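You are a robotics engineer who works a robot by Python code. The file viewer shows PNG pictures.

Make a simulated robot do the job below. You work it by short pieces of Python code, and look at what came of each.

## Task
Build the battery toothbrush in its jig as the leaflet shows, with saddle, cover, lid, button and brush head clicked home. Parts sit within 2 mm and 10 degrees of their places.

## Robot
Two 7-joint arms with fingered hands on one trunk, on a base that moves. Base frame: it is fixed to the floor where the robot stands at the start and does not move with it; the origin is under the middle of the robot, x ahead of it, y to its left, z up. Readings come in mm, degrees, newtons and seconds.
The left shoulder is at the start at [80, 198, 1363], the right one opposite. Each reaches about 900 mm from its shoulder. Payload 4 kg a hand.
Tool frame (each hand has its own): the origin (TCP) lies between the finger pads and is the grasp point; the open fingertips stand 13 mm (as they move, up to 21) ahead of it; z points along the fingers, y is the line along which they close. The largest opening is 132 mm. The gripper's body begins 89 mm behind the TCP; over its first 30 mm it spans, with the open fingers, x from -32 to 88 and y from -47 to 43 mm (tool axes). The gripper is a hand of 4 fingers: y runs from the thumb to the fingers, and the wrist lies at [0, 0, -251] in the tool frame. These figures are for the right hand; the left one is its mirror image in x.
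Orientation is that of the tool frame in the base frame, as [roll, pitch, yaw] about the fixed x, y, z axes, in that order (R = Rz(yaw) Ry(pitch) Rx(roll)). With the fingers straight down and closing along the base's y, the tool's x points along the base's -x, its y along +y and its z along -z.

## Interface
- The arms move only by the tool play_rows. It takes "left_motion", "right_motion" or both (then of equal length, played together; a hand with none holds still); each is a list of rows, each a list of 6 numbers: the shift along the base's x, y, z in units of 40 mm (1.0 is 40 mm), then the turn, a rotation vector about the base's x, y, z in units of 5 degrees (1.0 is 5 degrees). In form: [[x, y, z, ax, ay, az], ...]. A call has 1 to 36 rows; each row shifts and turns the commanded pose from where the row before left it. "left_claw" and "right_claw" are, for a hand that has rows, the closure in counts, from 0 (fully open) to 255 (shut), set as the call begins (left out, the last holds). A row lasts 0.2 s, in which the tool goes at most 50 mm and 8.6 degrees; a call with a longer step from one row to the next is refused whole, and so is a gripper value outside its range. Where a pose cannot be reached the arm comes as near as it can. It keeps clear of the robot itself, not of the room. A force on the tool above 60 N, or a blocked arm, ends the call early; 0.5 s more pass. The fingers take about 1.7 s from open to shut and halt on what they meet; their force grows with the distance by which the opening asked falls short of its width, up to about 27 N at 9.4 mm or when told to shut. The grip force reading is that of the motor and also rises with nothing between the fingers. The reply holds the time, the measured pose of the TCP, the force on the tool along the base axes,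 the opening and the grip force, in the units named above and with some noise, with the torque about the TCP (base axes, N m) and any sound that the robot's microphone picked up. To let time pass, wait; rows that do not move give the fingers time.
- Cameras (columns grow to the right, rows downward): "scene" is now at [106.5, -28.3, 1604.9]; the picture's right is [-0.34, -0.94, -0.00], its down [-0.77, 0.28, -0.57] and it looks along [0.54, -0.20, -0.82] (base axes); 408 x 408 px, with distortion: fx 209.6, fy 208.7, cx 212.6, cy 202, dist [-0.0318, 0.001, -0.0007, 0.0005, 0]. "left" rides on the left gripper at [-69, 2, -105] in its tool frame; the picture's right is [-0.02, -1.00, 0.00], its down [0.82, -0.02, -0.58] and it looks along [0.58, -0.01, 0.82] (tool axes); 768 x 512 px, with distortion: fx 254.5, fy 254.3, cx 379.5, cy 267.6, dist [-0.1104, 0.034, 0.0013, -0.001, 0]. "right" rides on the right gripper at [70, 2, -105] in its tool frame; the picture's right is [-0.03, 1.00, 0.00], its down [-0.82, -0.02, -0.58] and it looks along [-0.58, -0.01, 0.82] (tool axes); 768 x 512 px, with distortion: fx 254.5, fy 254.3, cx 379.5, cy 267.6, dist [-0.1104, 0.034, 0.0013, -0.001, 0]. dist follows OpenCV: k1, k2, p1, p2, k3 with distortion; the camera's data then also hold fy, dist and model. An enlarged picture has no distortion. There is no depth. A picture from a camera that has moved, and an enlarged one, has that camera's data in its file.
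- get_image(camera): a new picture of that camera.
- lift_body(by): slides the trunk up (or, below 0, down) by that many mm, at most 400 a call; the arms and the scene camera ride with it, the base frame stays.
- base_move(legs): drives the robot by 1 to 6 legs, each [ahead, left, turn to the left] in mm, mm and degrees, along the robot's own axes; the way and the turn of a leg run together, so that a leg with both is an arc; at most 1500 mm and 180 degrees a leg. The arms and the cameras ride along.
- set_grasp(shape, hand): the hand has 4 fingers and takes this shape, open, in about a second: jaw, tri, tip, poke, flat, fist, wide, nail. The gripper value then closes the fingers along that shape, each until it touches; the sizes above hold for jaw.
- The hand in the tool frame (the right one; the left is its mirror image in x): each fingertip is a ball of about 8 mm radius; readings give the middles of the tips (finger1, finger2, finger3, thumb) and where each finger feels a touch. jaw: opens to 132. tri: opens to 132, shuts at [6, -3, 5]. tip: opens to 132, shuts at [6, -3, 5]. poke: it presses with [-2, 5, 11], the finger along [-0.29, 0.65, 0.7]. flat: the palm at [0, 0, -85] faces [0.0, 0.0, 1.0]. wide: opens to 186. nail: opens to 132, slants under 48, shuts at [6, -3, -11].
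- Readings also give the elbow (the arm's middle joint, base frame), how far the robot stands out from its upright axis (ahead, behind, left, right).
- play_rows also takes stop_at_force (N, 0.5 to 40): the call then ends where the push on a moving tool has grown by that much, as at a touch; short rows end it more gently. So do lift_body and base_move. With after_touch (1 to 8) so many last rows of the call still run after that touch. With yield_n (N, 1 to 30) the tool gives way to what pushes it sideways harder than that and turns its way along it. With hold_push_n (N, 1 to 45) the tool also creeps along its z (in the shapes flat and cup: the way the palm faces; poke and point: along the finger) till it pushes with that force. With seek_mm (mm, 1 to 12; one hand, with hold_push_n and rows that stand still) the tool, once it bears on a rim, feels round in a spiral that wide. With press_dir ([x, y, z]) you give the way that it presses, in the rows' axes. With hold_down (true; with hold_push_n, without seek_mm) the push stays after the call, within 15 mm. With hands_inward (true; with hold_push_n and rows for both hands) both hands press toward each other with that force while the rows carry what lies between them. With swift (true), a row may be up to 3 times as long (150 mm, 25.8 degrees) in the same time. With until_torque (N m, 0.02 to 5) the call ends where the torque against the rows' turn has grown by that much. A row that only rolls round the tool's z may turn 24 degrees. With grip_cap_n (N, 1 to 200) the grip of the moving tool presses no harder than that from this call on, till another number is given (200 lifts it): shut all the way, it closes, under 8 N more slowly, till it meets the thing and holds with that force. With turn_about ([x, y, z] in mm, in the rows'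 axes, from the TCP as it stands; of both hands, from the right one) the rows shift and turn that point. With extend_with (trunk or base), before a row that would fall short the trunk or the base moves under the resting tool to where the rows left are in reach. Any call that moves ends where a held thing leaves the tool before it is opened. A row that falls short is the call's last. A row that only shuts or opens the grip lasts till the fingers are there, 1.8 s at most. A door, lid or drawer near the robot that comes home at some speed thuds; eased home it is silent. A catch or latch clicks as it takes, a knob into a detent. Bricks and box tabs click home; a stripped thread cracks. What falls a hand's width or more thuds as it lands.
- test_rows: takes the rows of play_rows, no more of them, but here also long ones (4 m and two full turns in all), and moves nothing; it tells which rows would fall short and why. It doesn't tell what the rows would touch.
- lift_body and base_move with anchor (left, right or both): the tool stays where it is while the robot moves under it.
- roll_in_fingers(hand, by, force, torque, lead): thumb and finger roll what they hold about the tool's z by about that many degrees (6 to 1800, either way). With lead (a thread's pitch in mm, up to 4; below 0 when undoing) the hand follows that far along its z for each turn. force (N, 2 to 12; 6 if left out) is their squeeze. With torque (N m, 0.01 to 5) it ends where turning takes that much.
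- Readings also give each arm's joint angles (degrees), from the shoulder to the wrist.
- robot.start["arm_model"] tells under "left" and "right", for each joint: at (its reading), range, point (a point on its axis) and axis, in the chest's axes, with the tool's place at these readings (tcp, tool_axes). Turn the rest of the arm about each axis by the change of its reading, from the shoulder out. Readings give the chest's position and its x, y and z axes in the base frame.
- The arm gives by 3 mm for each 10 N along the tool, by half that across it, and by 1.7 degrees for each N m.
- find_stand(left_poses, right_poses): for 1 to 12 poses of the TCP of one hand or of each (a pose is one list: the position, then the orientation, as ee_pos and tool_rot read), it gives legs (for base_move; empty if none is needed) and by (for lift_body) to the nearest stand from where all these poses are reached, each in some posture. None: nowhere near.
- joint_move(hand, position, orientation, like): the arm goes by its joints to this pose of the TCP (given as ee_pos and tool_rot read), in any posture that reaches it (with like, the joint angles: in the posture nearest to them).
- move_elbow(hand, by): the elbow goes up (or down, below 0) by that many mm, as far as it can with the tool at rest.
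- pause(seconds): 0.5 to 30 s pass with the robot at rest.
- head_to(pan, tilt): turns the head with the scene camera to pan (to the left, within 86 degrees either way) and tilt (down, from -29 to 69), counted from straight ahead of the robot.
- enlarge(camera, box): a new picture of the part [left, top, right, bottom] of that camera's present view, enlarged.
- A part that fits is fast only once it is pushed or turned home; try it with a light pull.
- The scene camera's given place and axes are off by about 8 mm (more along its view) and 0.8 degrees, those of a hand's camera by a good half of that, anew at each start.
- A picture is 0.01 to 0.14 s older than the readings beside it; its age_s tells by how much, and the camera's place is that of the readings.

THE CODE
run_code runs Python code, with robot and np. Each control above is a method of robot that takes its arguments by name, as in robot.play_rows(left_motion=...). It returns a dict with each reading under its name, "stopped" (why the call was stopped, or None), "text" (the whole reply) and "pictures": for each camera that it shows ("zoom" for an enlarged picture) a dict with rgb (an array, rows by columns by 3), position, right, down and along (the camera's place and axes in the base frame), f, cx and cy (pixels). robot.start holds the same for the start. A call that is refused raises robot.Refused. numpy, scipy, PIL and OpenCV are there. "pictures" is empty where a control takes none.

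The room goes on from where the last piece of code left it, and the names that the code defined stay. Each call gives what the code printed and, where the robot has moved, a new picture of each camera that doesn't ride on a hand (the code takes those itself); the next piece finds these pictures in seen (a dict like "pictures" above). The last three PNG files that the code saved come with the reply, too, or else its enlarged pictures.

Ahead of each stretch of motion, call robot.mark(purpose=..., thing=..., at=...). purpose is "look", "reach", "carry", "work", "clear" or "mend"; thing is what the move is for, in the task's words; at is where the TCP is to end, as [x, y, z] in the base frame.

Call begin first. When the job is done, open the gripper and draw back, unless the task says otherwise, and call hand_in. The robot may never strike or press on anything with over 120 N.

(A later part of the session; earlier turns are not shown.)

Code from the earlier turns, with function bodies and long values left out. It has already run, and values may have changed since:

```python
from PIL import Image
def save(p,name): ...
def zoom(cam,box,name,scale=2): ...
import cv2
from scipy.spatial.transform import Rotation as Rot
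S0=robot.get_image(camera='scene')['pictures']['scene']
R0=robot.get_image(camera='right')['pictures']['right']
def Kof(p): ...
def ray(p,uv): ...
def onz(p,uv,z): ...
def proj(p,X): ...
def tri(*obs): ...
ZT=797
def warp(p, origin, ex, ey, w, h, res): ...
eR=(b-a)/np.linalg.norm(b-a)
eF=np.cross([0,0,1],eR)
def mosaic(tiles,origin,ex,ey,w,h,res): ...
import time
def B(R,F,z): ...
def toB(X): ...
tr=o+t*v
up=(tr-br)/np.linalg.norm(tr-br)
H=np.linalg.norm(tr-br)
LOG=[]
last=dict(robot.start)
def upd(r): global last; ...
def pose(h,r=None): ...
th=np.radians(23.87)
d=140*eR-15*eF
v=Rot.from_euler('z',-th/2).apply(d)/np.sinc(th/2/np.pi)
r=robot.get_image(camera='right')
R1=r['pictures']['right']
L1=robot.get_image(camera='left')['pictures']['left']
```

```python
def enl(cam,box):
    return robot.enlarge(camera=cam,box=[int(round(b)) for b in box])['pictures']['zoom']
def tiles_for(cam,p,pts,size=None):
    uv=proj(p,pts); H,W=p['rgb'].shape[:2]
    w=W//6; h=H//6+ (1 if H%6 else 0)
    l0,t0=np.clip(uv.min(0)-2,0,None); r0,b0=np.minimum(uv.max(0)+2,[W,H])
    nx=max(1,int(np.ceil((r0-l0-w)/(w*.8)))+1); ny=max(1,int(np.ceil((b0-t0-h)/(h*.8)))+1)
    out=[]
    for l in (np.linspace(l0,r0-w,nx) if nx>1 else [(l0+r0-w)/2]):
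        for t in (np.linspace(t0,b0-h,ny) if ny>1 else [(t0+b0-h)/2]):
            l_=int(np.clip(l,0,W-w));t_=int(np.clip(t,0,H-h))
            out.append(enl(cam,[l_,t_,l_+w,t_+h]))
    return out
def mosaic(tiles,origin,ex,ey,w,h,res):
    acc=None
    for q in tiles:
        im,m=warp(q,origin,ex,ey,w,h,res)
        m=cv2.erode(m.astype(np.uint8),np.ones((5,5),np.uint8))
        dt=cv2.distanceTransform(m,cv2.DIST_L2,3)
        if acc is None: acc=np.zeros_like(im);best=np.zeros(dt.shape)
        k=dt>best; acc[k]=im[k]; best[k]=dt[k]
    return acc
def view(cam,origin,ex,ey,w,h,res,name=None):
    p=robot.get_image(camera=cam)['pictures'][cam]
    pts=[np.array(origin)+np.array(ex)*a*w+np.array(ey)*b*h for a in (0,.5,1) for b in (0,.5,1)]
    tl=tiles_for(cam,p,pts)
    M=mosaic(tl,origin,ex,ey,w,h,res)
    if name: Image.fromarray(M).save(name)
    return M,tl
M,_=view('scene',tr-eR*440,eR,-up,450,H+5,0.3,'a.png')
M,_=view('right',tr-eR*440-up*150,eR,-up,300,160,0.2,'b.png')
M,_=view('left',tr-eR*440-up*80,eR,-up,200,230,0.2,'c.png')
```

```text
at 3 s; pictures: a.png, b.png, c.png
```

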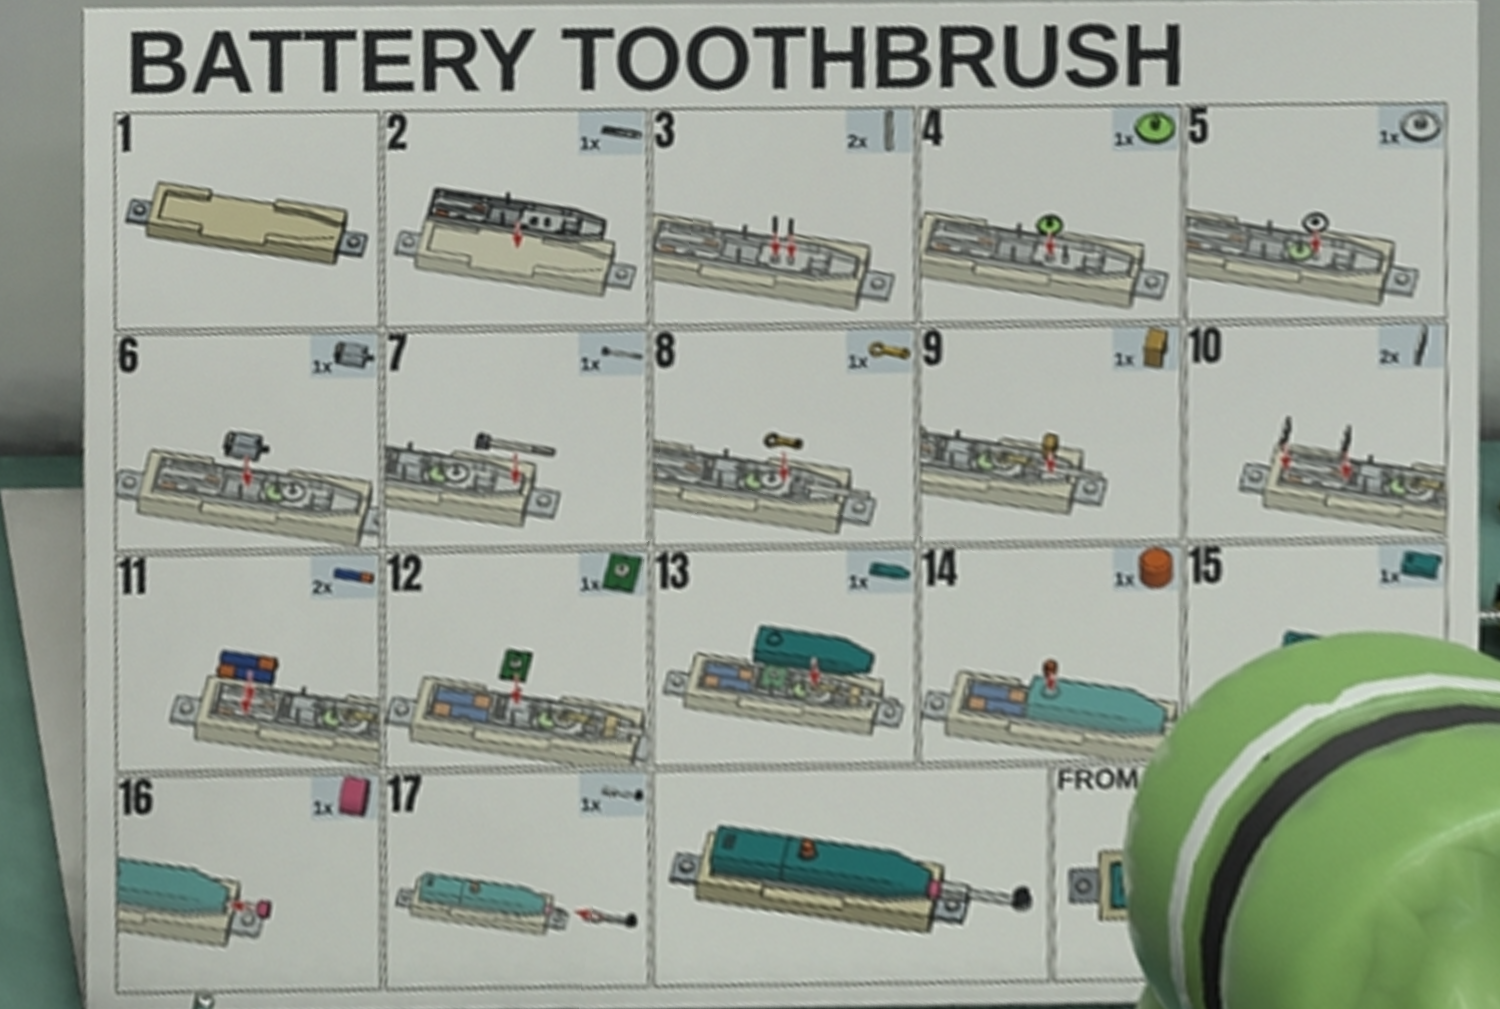

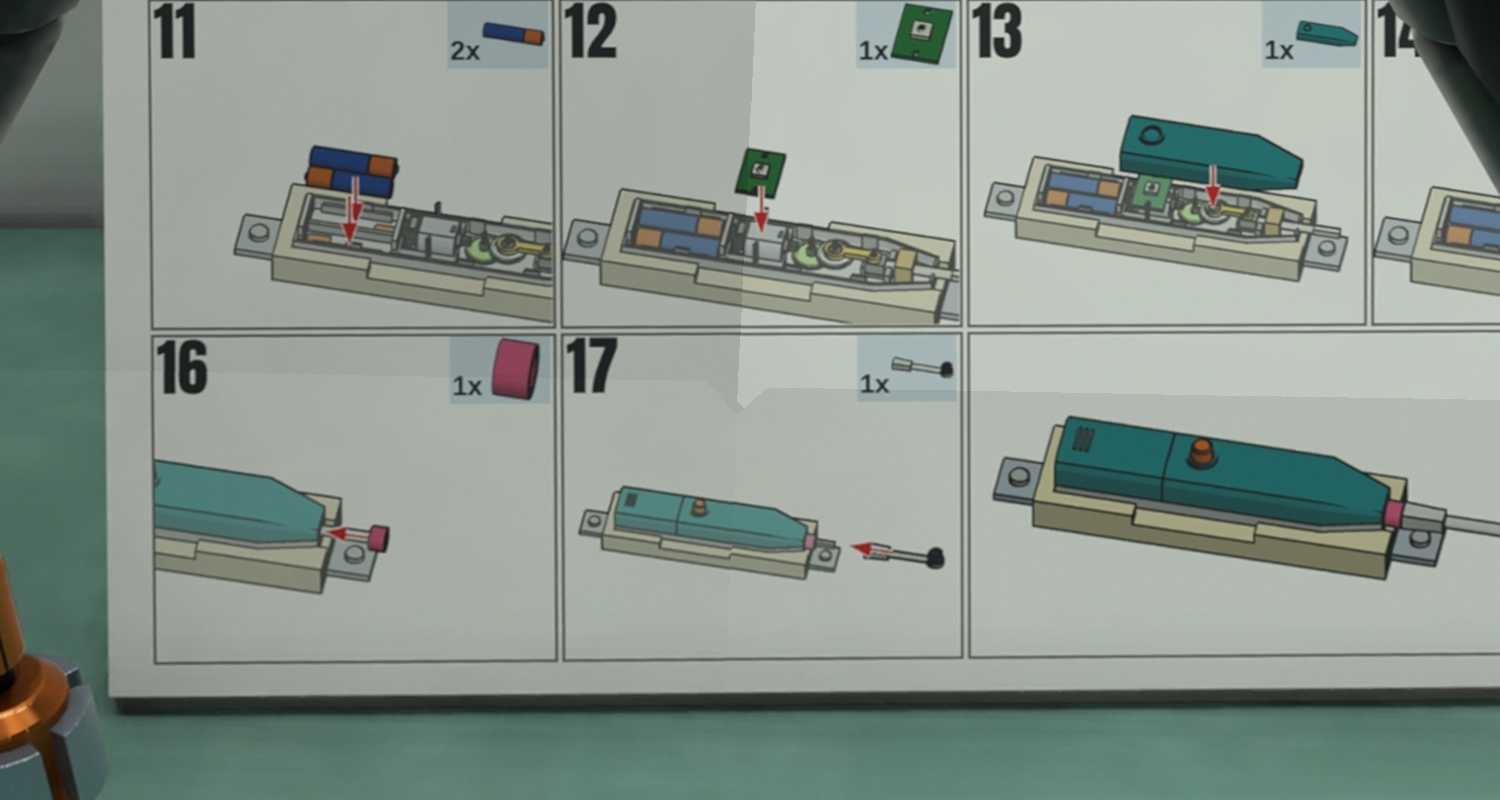

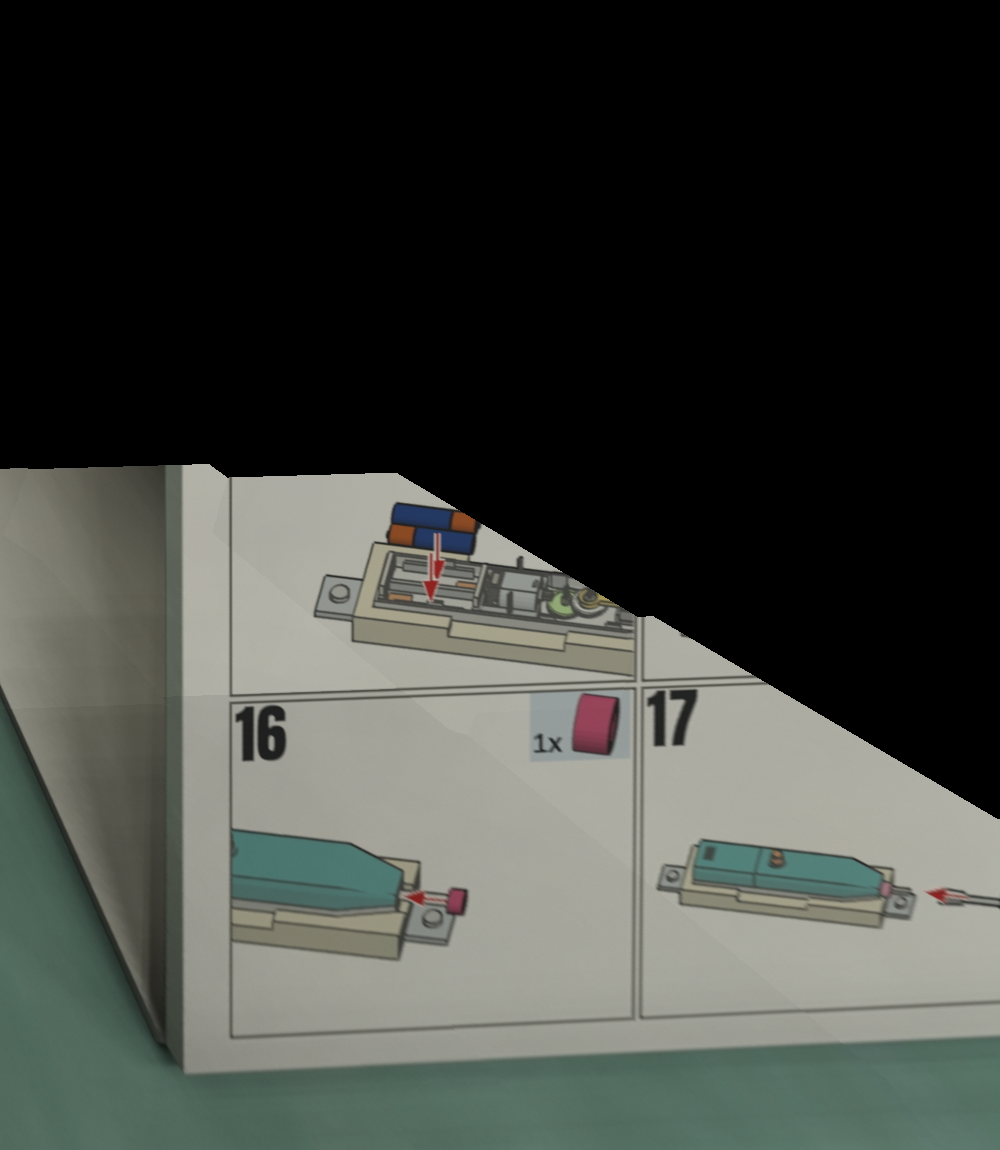

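```python
def mkrows(dp,dR,n=None,vmax=40,amax=7.5):
    dp=np.array(dp,float); rv=dR.as_rotvec(degrees=True) if isinstance(dR,Rot) else np.array(dR,float)
    if n is None: n=max(1,int(np.ceil(np.linalg.norm(dp)/vmax-1e-6)),int(np.ceil(np.linalg.norm(rv)/amax-1e-6)))
    return [[float(x) for x in list(dp/n/40)+list(rv/n/5)]]*n
def brief(r,h):
    lines=[l for l in r['text'].split('\n') if not l.startswith(('left_','right_','trunk','robot x','stands','chest','head pan','time'))]
    p,Rr=pose(h,r)
    print(f"t={r['time']} {h} B={toB(p)} rot={np.array(r[h+'_tool_rot'])} F={toB(r[h+'_ft_force'])} w={r[h+'_width']} g={r[h+'_grip_force']} stop={r['stopped']}",' | '.join(lines))
rows=mkrows(eR*60+eF*70+np.array([0,0,50]),eR*25)
print(robot.test_rows(right_motion=rows)['text'])
```

```text
every row is in reach
right fingertips at the last pose, as now bent (base frame): [[525.0, -239.0, 1003.0], [555.0, -226.0, 1018.0], [614.0, -361.0, 1018.0], [584.0, -375.0, 1003.0]]
at 3 s; pictures: scene
```

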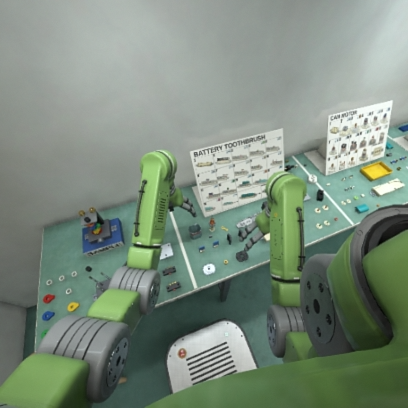

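```python
robot.mark(purpose='look',thing='leaflet',at=list(pose('right')[0]+eR*60+eF*70+np.array([0,0,50])))
r=upd(robot.play_rows(right_motion=rows));brief(r,'right')
M,TL=view('right',tr-eR*425-up*25,eR,-up,430,280,0.125)
LEAF=M
Image.fromarray(M[:1150,:1750]).save('a.png')
Image.fromarray(M[:1150,1700:]).save('b.png')
Image.fromarray(M[1050:,1700:]).save('c.png')
```

```text
t=4.8 right B=[ 505.46  398.45 1015.1 ] rot=[ 180.    25.1 -156.5] F=[ 0.73 -0.32 -0.5 ] w=132.0 g=0.1 stop=None right joints allow a turn about the tool's z of: [180.0, -120.0]
at 5 s; pictures: scene, a.png, b.png, c.png
```

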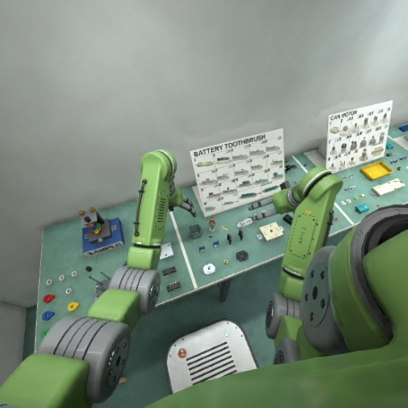

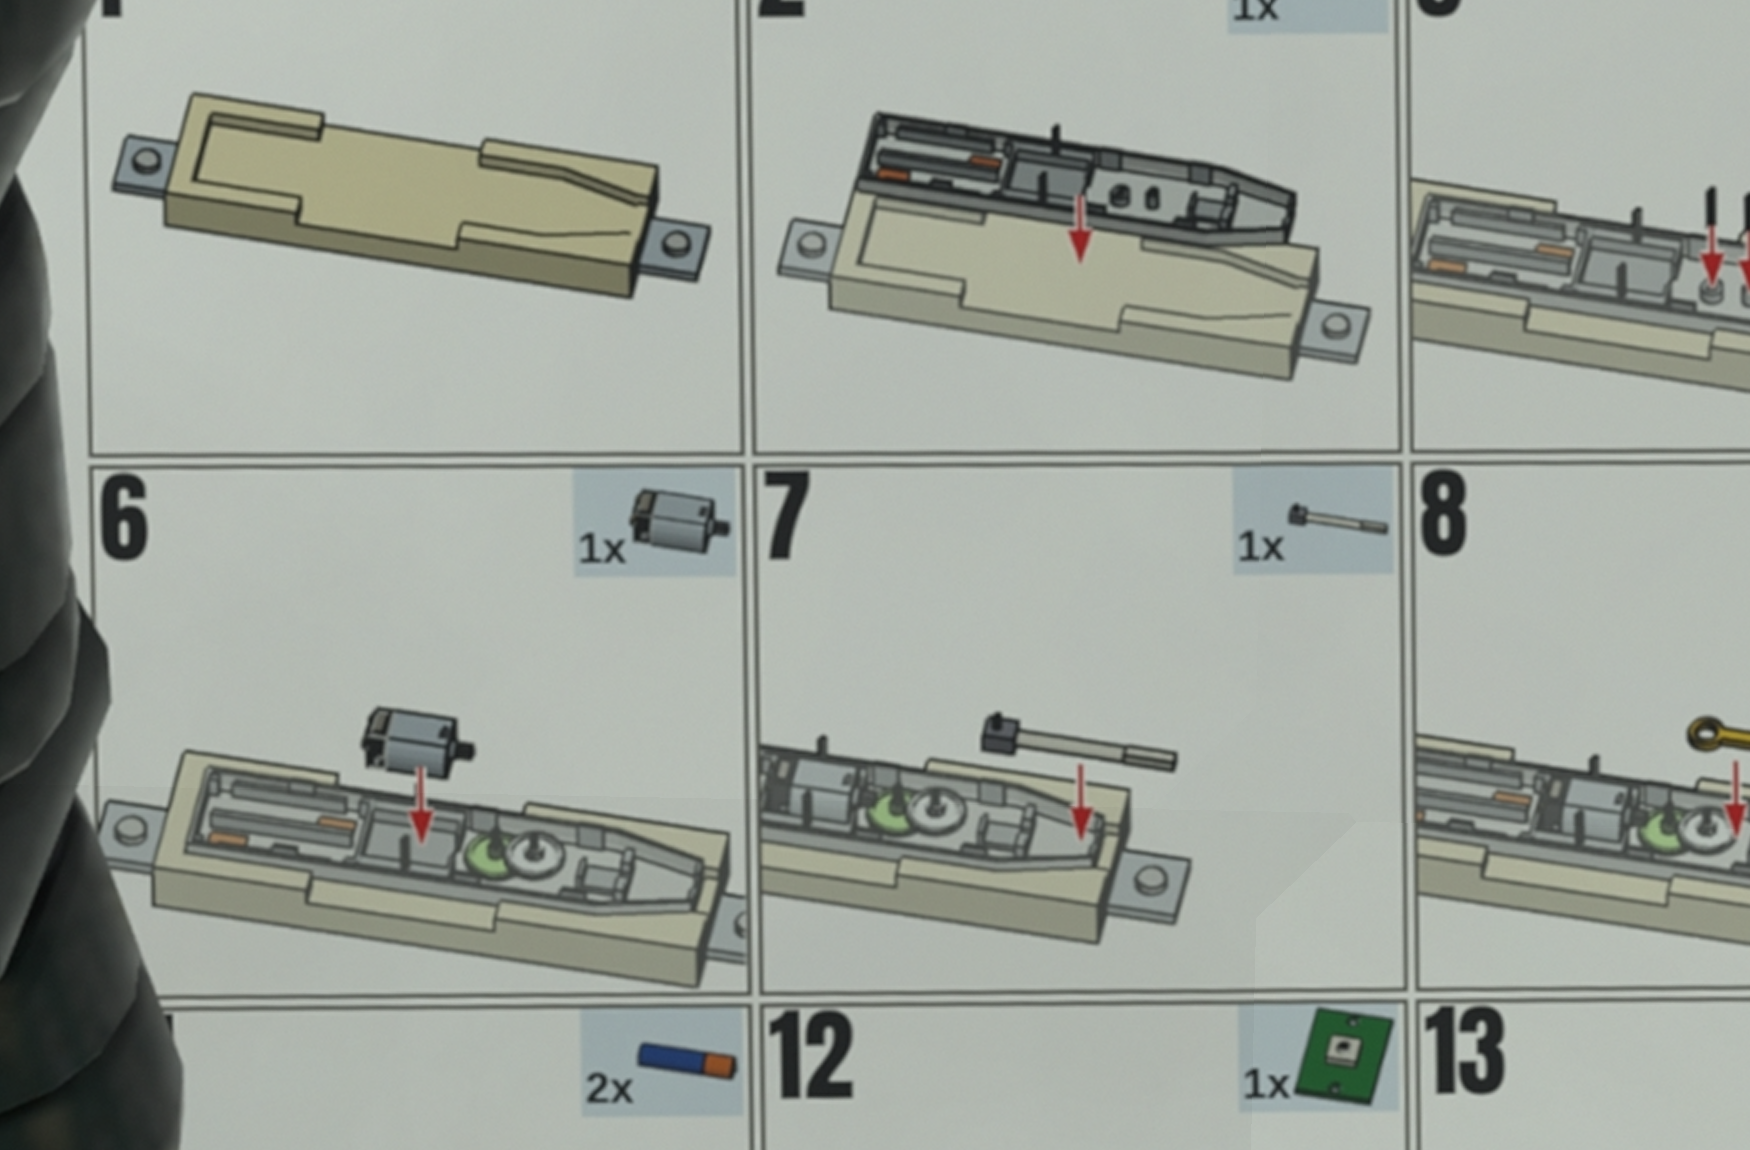

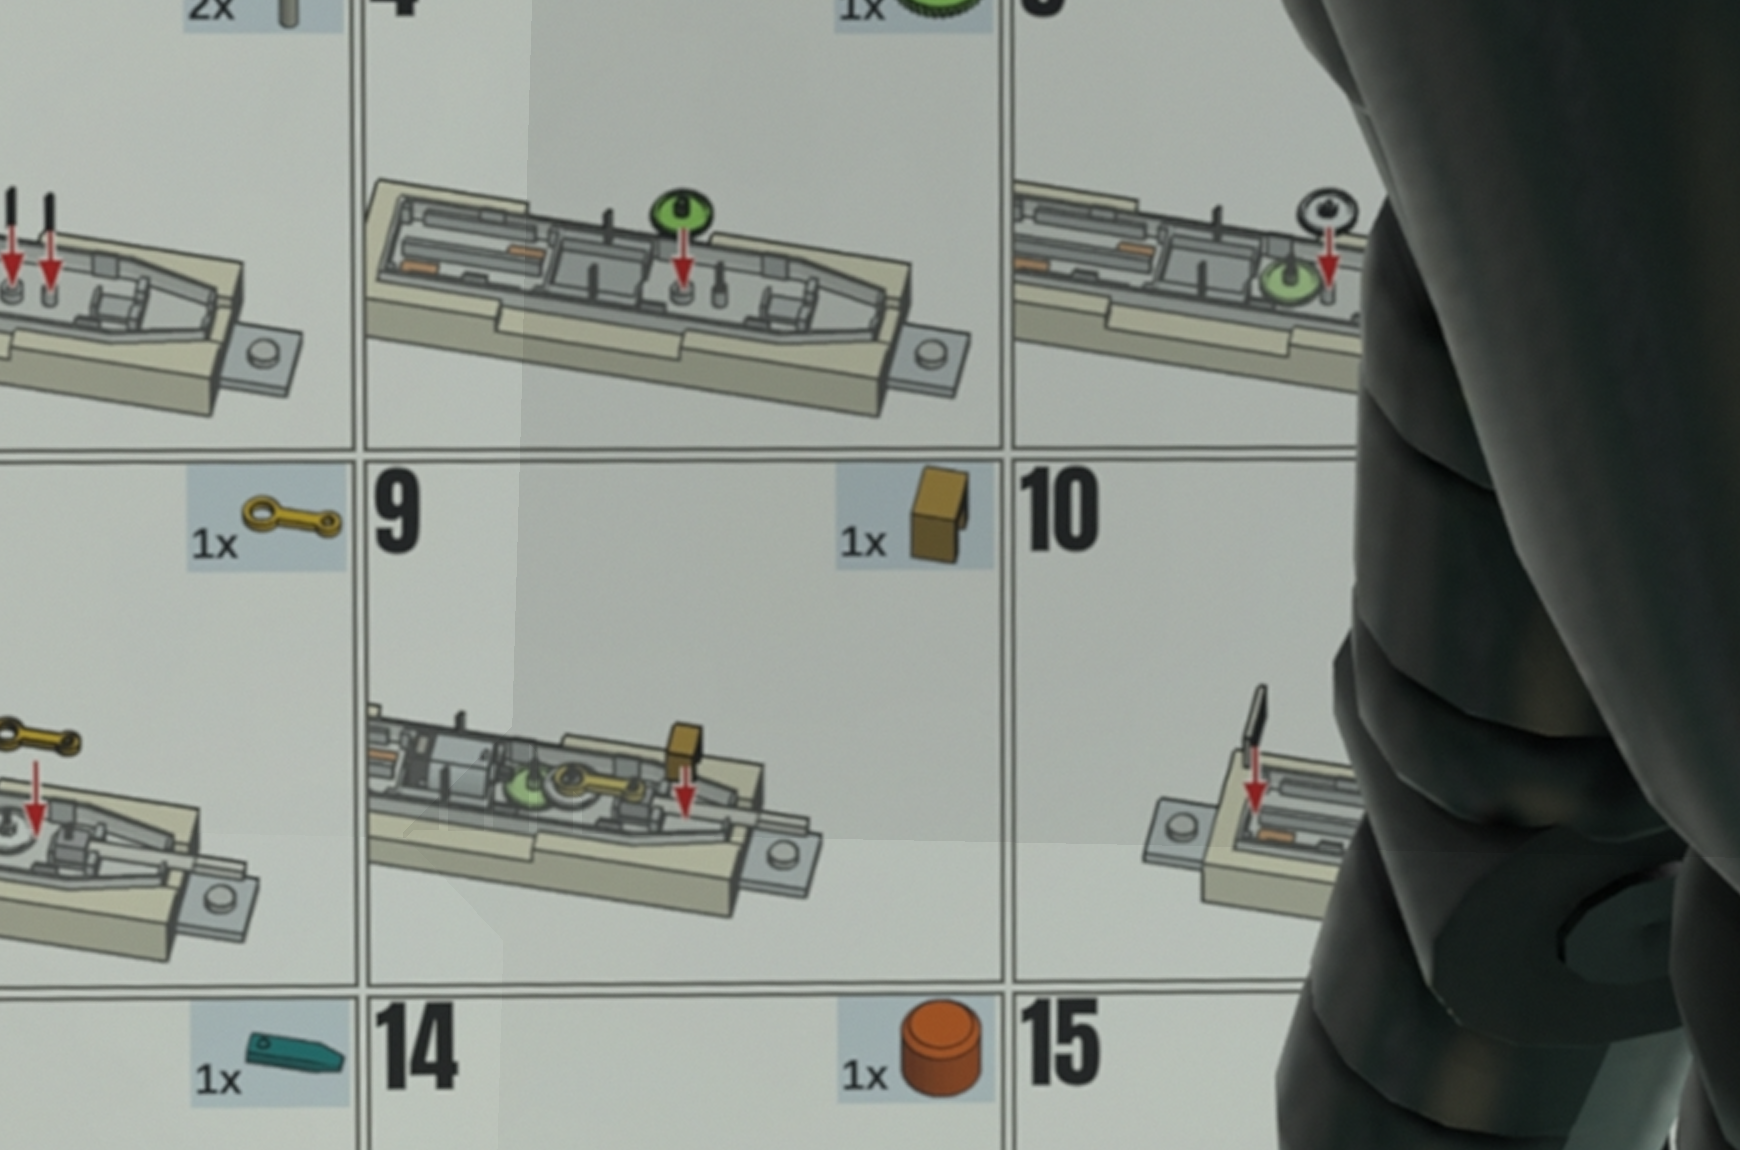

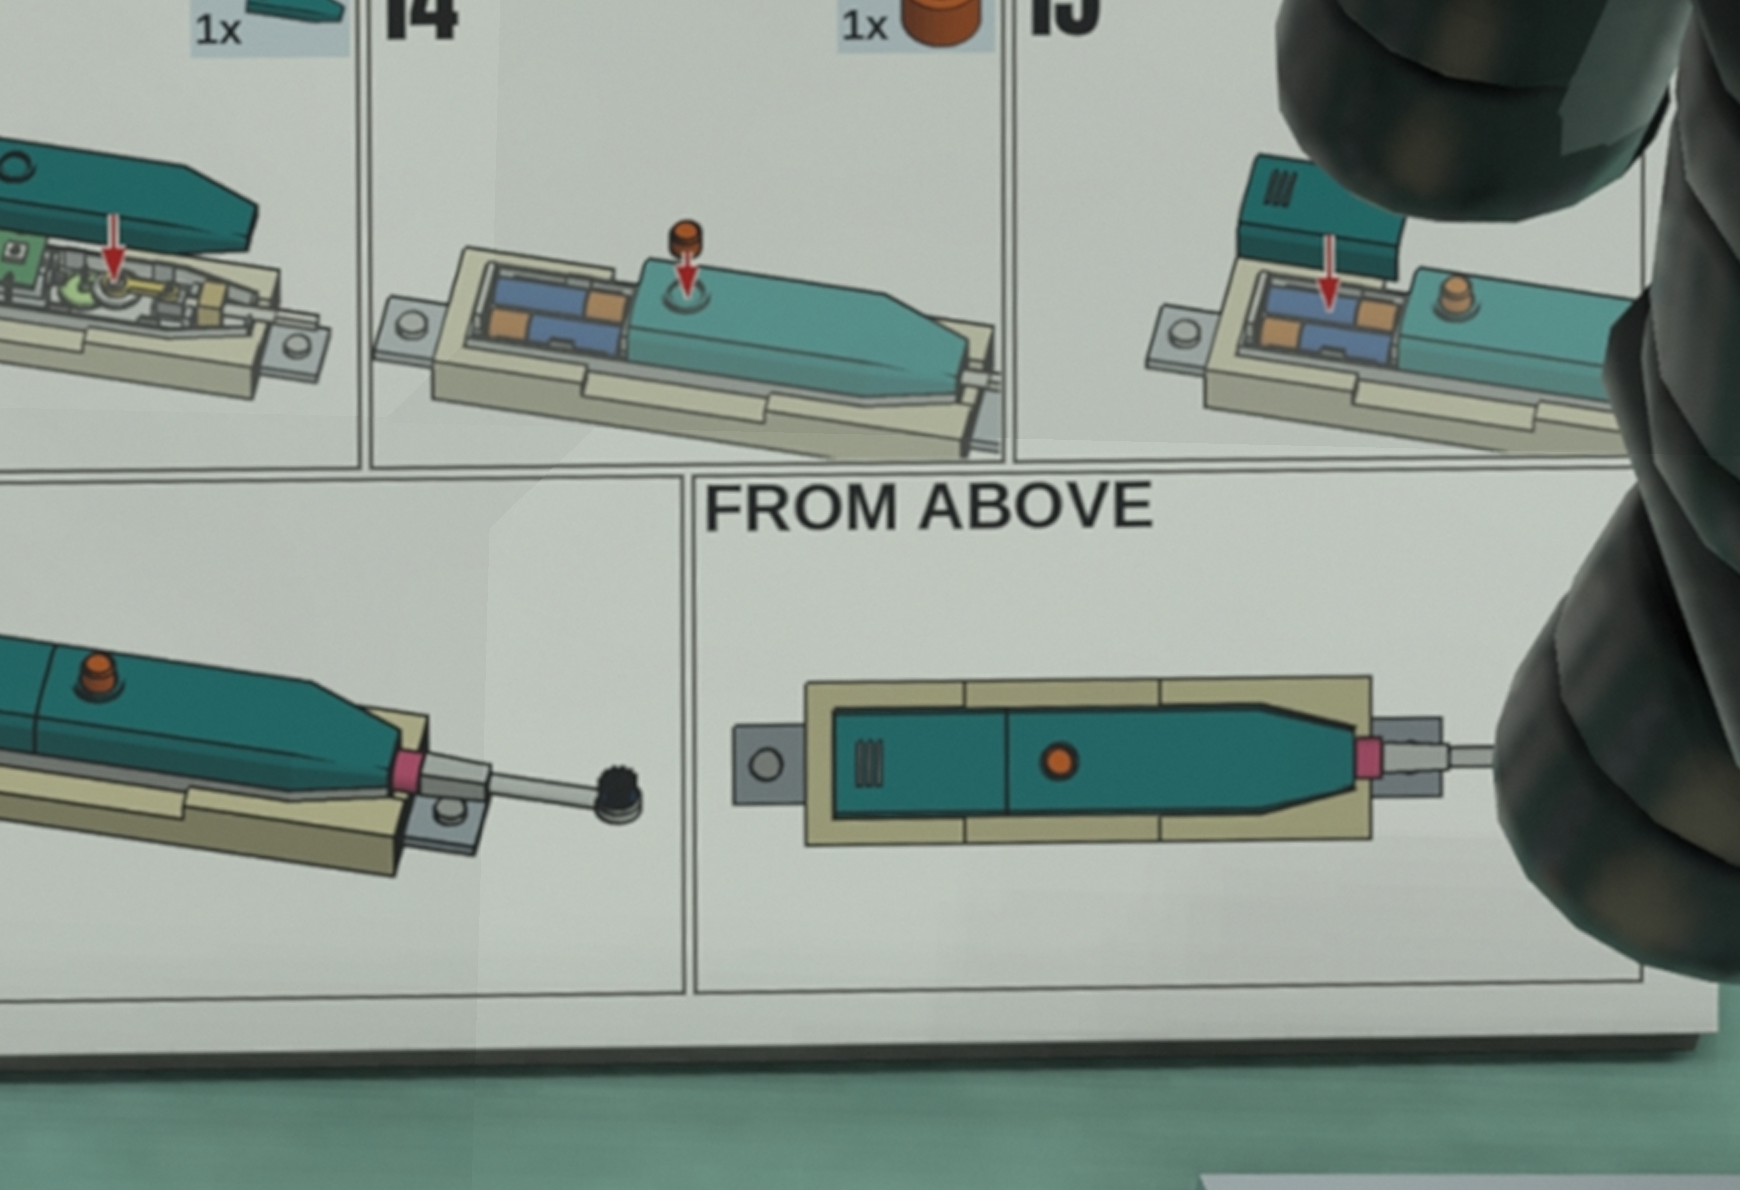

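```python
np.set_printoptions(precision=4,suppress=True,linewidth=150)
for i in range(3):
    q=robot.get_image(camera='right')['pictures']['right']; print(q['position'],q['along'],q['right'])
q=enl('right',[300,100,428,185]);print({k:v for k,v in q.items() if k!='rgb'},q['rgb'].shape)
p,Rr=pose('right');print(Rr.inv().apply(q['position']-p),[Rr.inv().apply(q[k]) for k in('right','down','along')])
np.set_printoptions(precision=2,suppress=True,linewidth=150)
M,_=view('right',tr-eR*260+up*0,eR,-up,180,40,0.125,'a.png')
M,_=view('right',B(340,520,ZT+5),eR,-eF,260,90,0.16,'b.png')
M,_=view('scene',B(700,800,ZT+5),eR,-eF,300,300,0.3,'c.png')
```

```text
[ 467.3 -342.8 1081. ] [ 0.8021  0.3344 -0.4947] [-0.3788  0.9254  0.0115]
[ 467.3 -342.8 1081. ] [ 0.8021  0.3344 -0.4947] [-0.3788  0.9254  0.0115]
[ 467.3 -342.8 1081. ] [ 0.8021  0.3344 -0.4947] [-0.3788  0.9254  0.0115]
{'position': array([ 467.3, -342.8, 1081. ]), 'right': array([-0.3788,  0.9254,  0.0115]), 'down': array([0.4617, 0.1782, 0.8689]), 'along': array([ 0.8021,  0.3344, -0.4947]), 'f': 1387.7, 'cx': 473.0, 'cy': 968.5, 'age_s': 0.043} (512, 768, 3)
[  71.5139    2.1798 -106.2715] [array([-0.0245,  0.9997, -0.0012]), array([-0.8164, -0.0207, -0.5771]), array([-0.577 , -0.0132,  0.8166])]
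at 5 s; pictures: a.png, b.png, c.png
```

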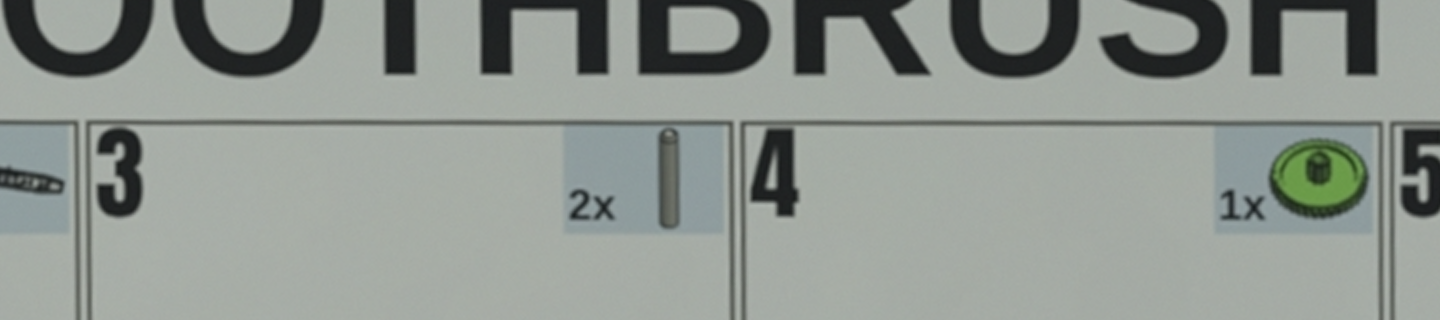

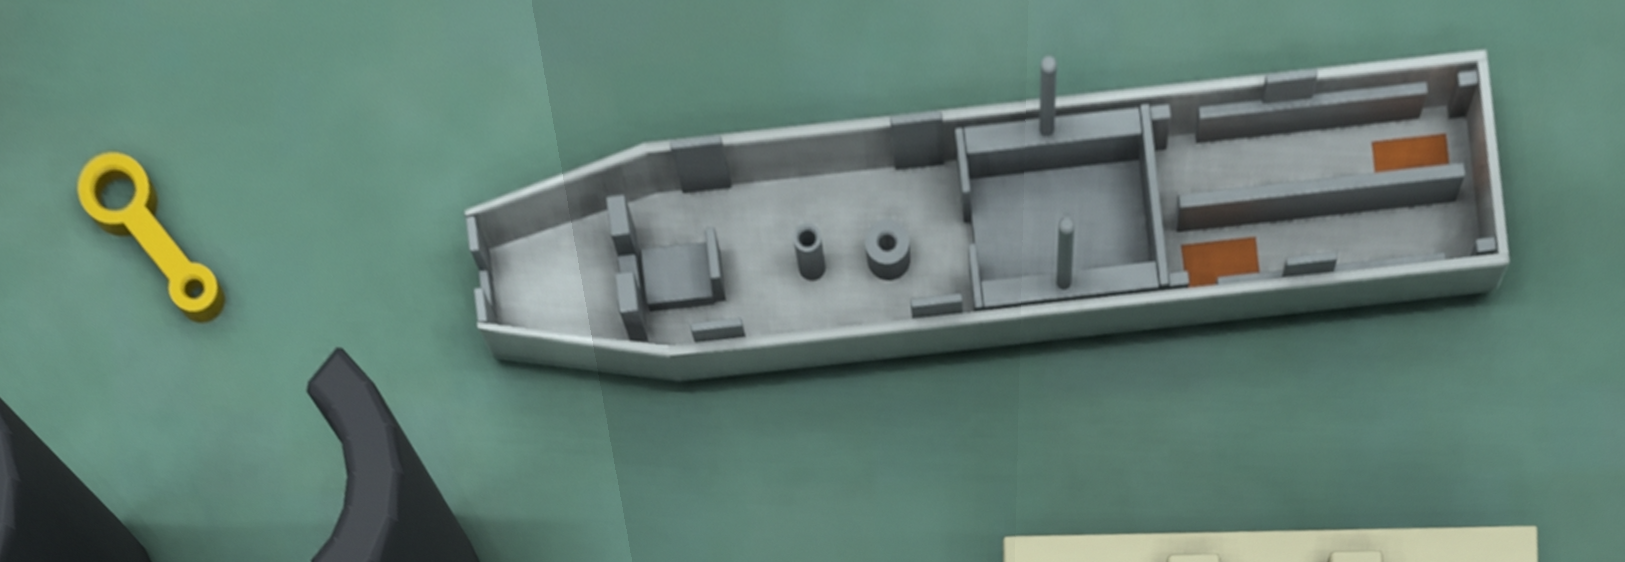

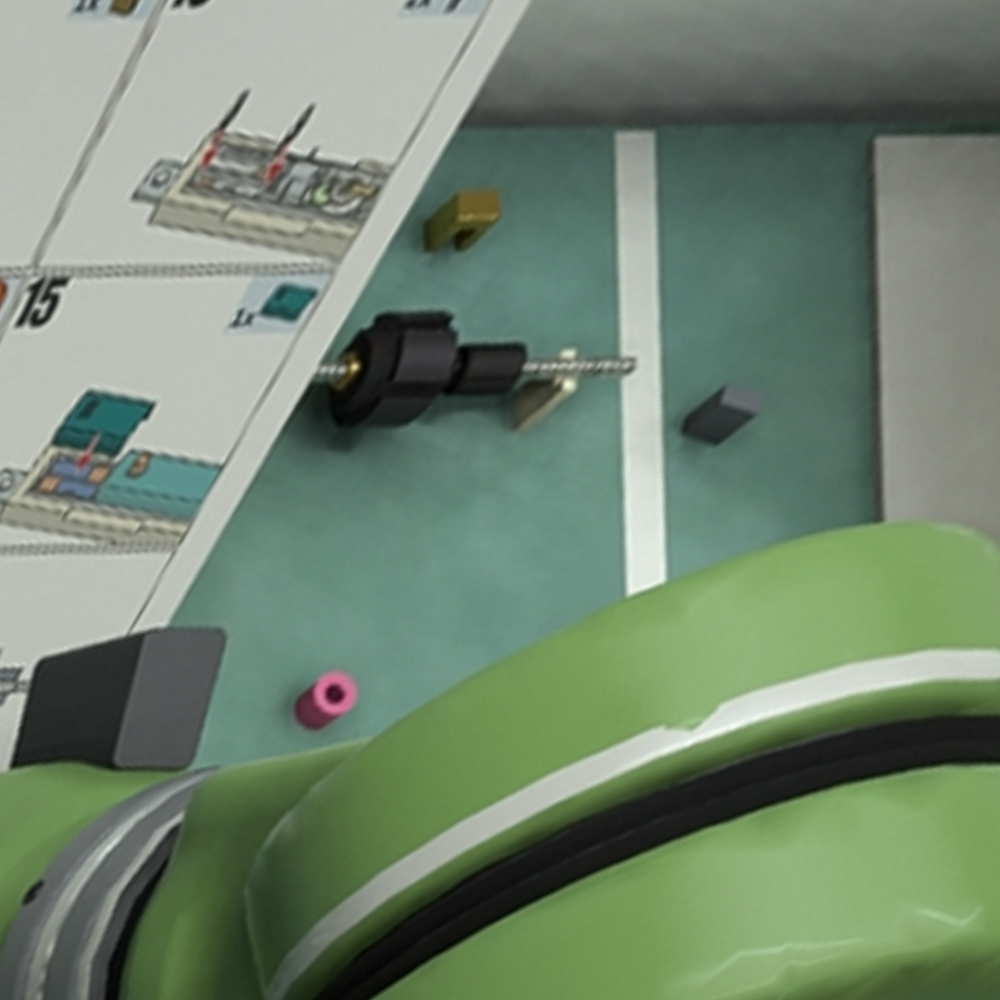

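```python
HD=np.degrees(np.arctan2(eF[1],eF[0]))
RB=Rot.from_matrix(np.stack([eR,eF,[0,0,1]],1))   # bench -> base
def ori(h,psi,tilt=0,roll=0):
    # psi: way the camera looks (0 = to the wall, +90 = left); tilt: fingers lean the way the camera looks; roll: lean about that way
    base=Rot.from_matrix(np.array([[0,-1,0],[-1,0,0],[0,0,-1.]]).T) if h=='right' else Rot.from_matrix(np.array([[0,1,0],[1,0,0],[0,0,-1.]]).T)
    return RB*Rot.from_euler('z',psi,degrees=True)*Rot.from_euler('x',tilt,degrees=True)*Rot.from_euler('y',roll,degrees=True)*base
print(ori('right',0,25).as_euler('xyz',degrees=True),ori('left',180).as_euler('xyz',degrees=True))
SH={'left':[],'right':[],'scene':[]}
def big(cam,k=3,store=True):
    # one undistorted picture, k times enlarged, put together from tiles
    p=robot.get_image(camera=cam)['pictures'][cam]; H,W=p['rgb'].shape[:2]
    f=p['f']*k; Wb,Hb=int(W*k*1.12),int(H*k*1.08)
    out=np.zeros((Hb,Wb,3),np.uint8); best=np.zeros((Hb,Wb),np.float32)
    cx,cy=Wb/2,Hb/2; w,h=int(W/k*1.08),int(H/k*1.08)
    for l in np.linspace(0,W-w,k):
        for t in np.linspace(0,H-h,k):
            q=enl(cam,[l,t,l+w,t+h]); s=f/q['f']
            A=np.array([[s,0,cx-s*q['cx']],[0,s,cy-s*q['cy']]])
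            im=cv2.warpAffine(q['rgb'],A,(Wb,Hb),flags=cv2.INTER_CUBIC)
            m=np.zeros(q['rgb'].shape[:2],np.uint8);m[1:-1,1:-1]=1
            dt=cv2.warpAffine(cv2.distanceTransform(m,cv2.DIST_L2,3),A,(Wb,Hb))
            kk=dt>best;out[kk]=im[kk];best[kk]=dt[kk]
    P={k_:p[k_] for k_ in('position','right','down','along')};P.update(rgb=out,f=f,cx=cx,cy=cy,cam=cam,t=last['time'],raw=p)
    if cam!='scene': P['tcp']=pose(cam);P['tips']=last[cam+'_fingertips']
    if store: SH[cam].append(P)
    return P
t0=time.time();P=big('right');print(time.time()-t0);big('left')
def path_rows(h,wps,vmax=40,amax=7.5,start=None):
    p,Rr=start or pose(h); rows=[]
    for w in wps:
        q,Rq=w[0],w[1]; n=w[2] if len(w)>2 else None
        rows+=mkrows(np.array(q)-p,Rq*Rr.inv(),n,vmax,amax); p,Rr=np.array(q),Rq
    return rows
def play(h,rows,claw=None,test=True,**kw):
    if test:
        t=robot.test_rows(**{h+'_motion':rows})['text']
        if 'every row is in reach' not in t: raise RuntimeError(t)
    if claw is not None: kw[h+'_claw']=int(claw)
    r=upd(robot.play_rows(**{h+'_motion':rows},**kw)); brief(r,h); return r
robot.mark(purpose='reach',thing='shell',at=list(B(500,482,870)))
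r=play('right',path_rows('right',[(B(515,415,1005),ori('right',-22,22))]))
P=big('right')
M,TL=view('right',tr-eR*110-up*0,eR,-up,115,165,0.1)
Image.fromarray(M).save('a.png')
```

```text
[ 180.     25.   -156.13] [-180.      0.   -156.13]
17.55376625061035
t=5.8 right B=[ 513.95  412.95 1006.2 ] rot=[ 179.9   21.9 -177.9] F=[-0.69  0.42  0.2 ] w=132.0 g=0.0 stop=None right joints allow a turn about the tool's z of: [150.0, -170.0]
at 6 s; pictures: scene, a.png
```

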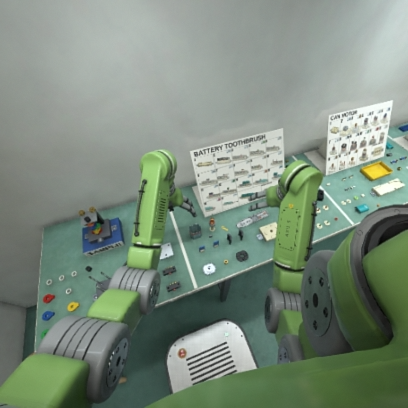

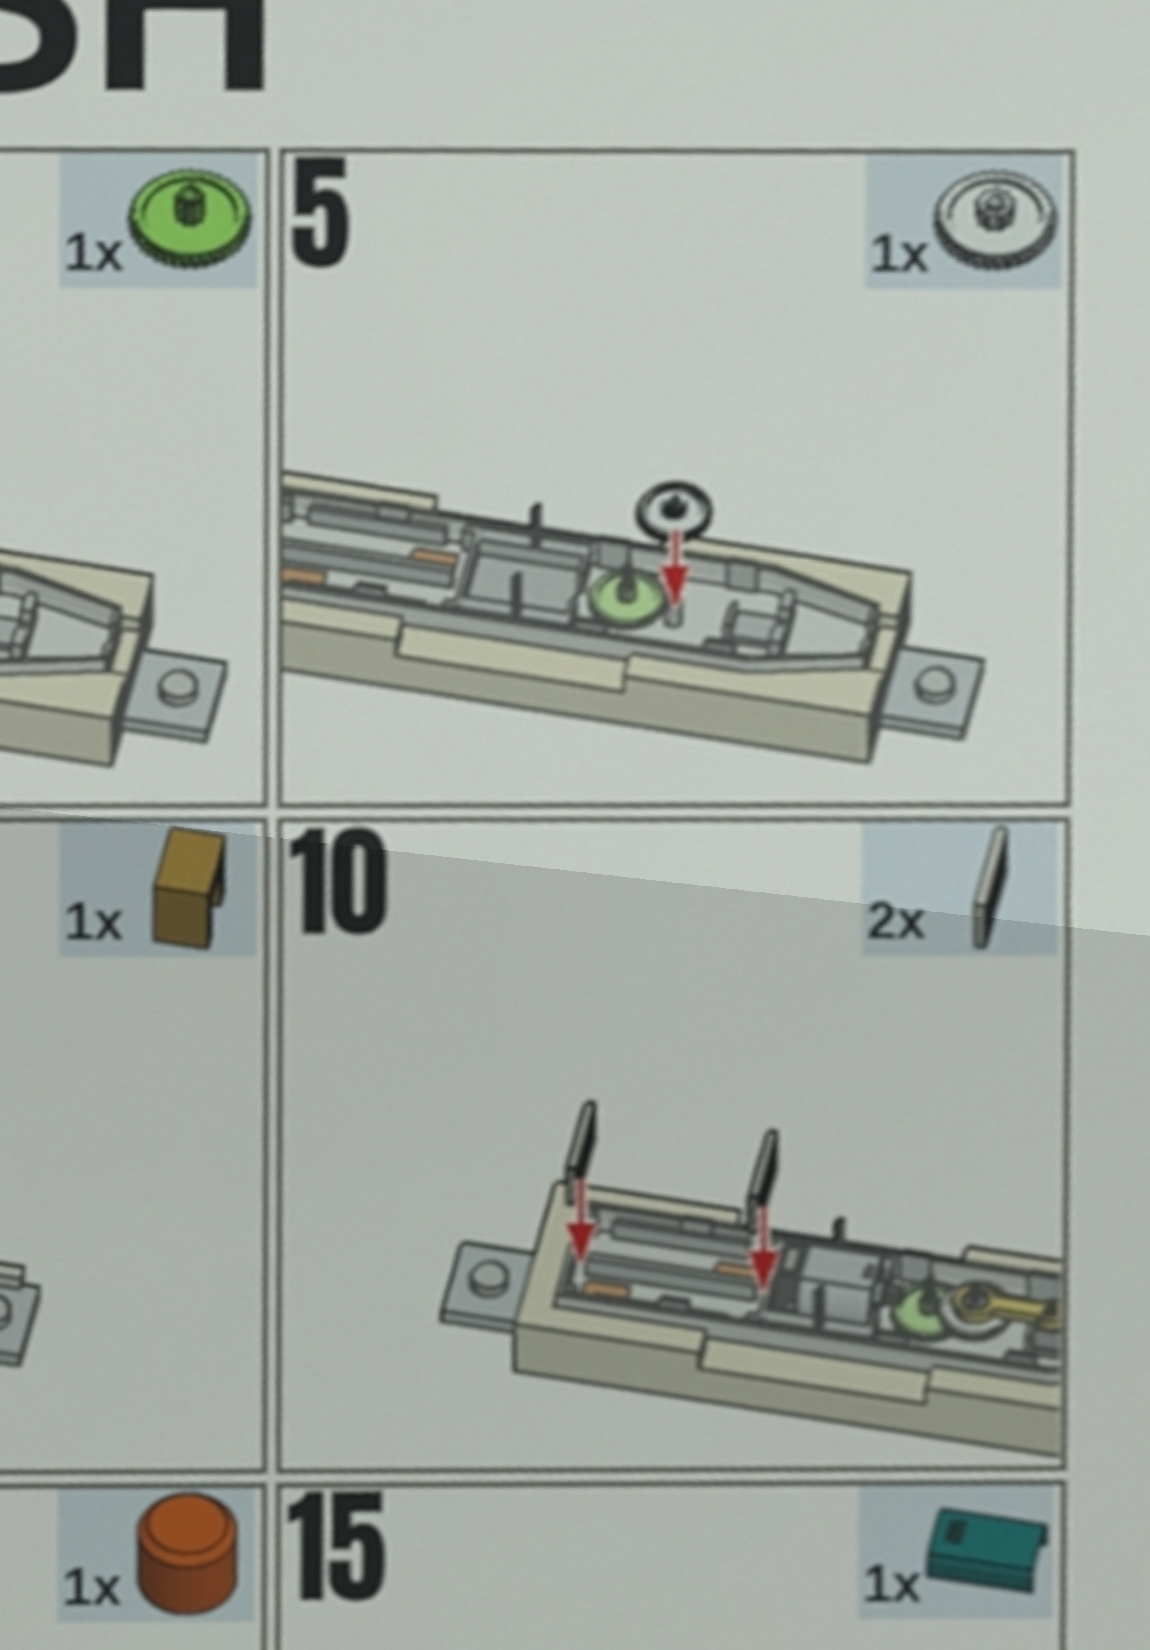

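```python
robot.mark(purpose='reach',thing='shell',at=list(B(507,486,875)))
r=play('right',path_rows('right',[(B(507,486,875),ori('right',-84,0))]),claw=135)
print(r['right_fingertips'],r['right_joint angles'])
P=big('right')
Image.fromarray(P['rgb']).resize((P['rgb'].shape[1]//2,P['rgb'].shape[0]//2),Image.LANCZOS).save('a.png')
for P in SH['right']:
    p,Rr=P['tcp'];print(Rr.inv().apply(P['position']-p),Rr.inv().apply(P['along'])*100)
```

```text
t=8.1 right B=[507.83 486.85 873.7 ] rot=[-179.6   -0.1  119.5] F=[-0.21 -0.23 -0.4 ] w=61.9 g=0.2 stop=None right joints allow a turn about the tool's z of: [70.0, -290.0]
[[17.8, 38.9, 5.8], [-17.8, 39.9, 4.2], [-18.2, -38.7, 4.5], [18.4, -38.9, 4.8]] [21.5, 9.2, 24.9, 72.1, 129.4, 135.1, 102.1]
[  71.51    2.18 -106.27] [-57.7   -1.32  81.66]
[  69.92    0.49 -104.52] [-57.81  -1.54  81.58]
[  69.94    2.08 -104.9 ] [-57.88  -1.25  81.54]
at 8 s; pictures: scene, a.png
```

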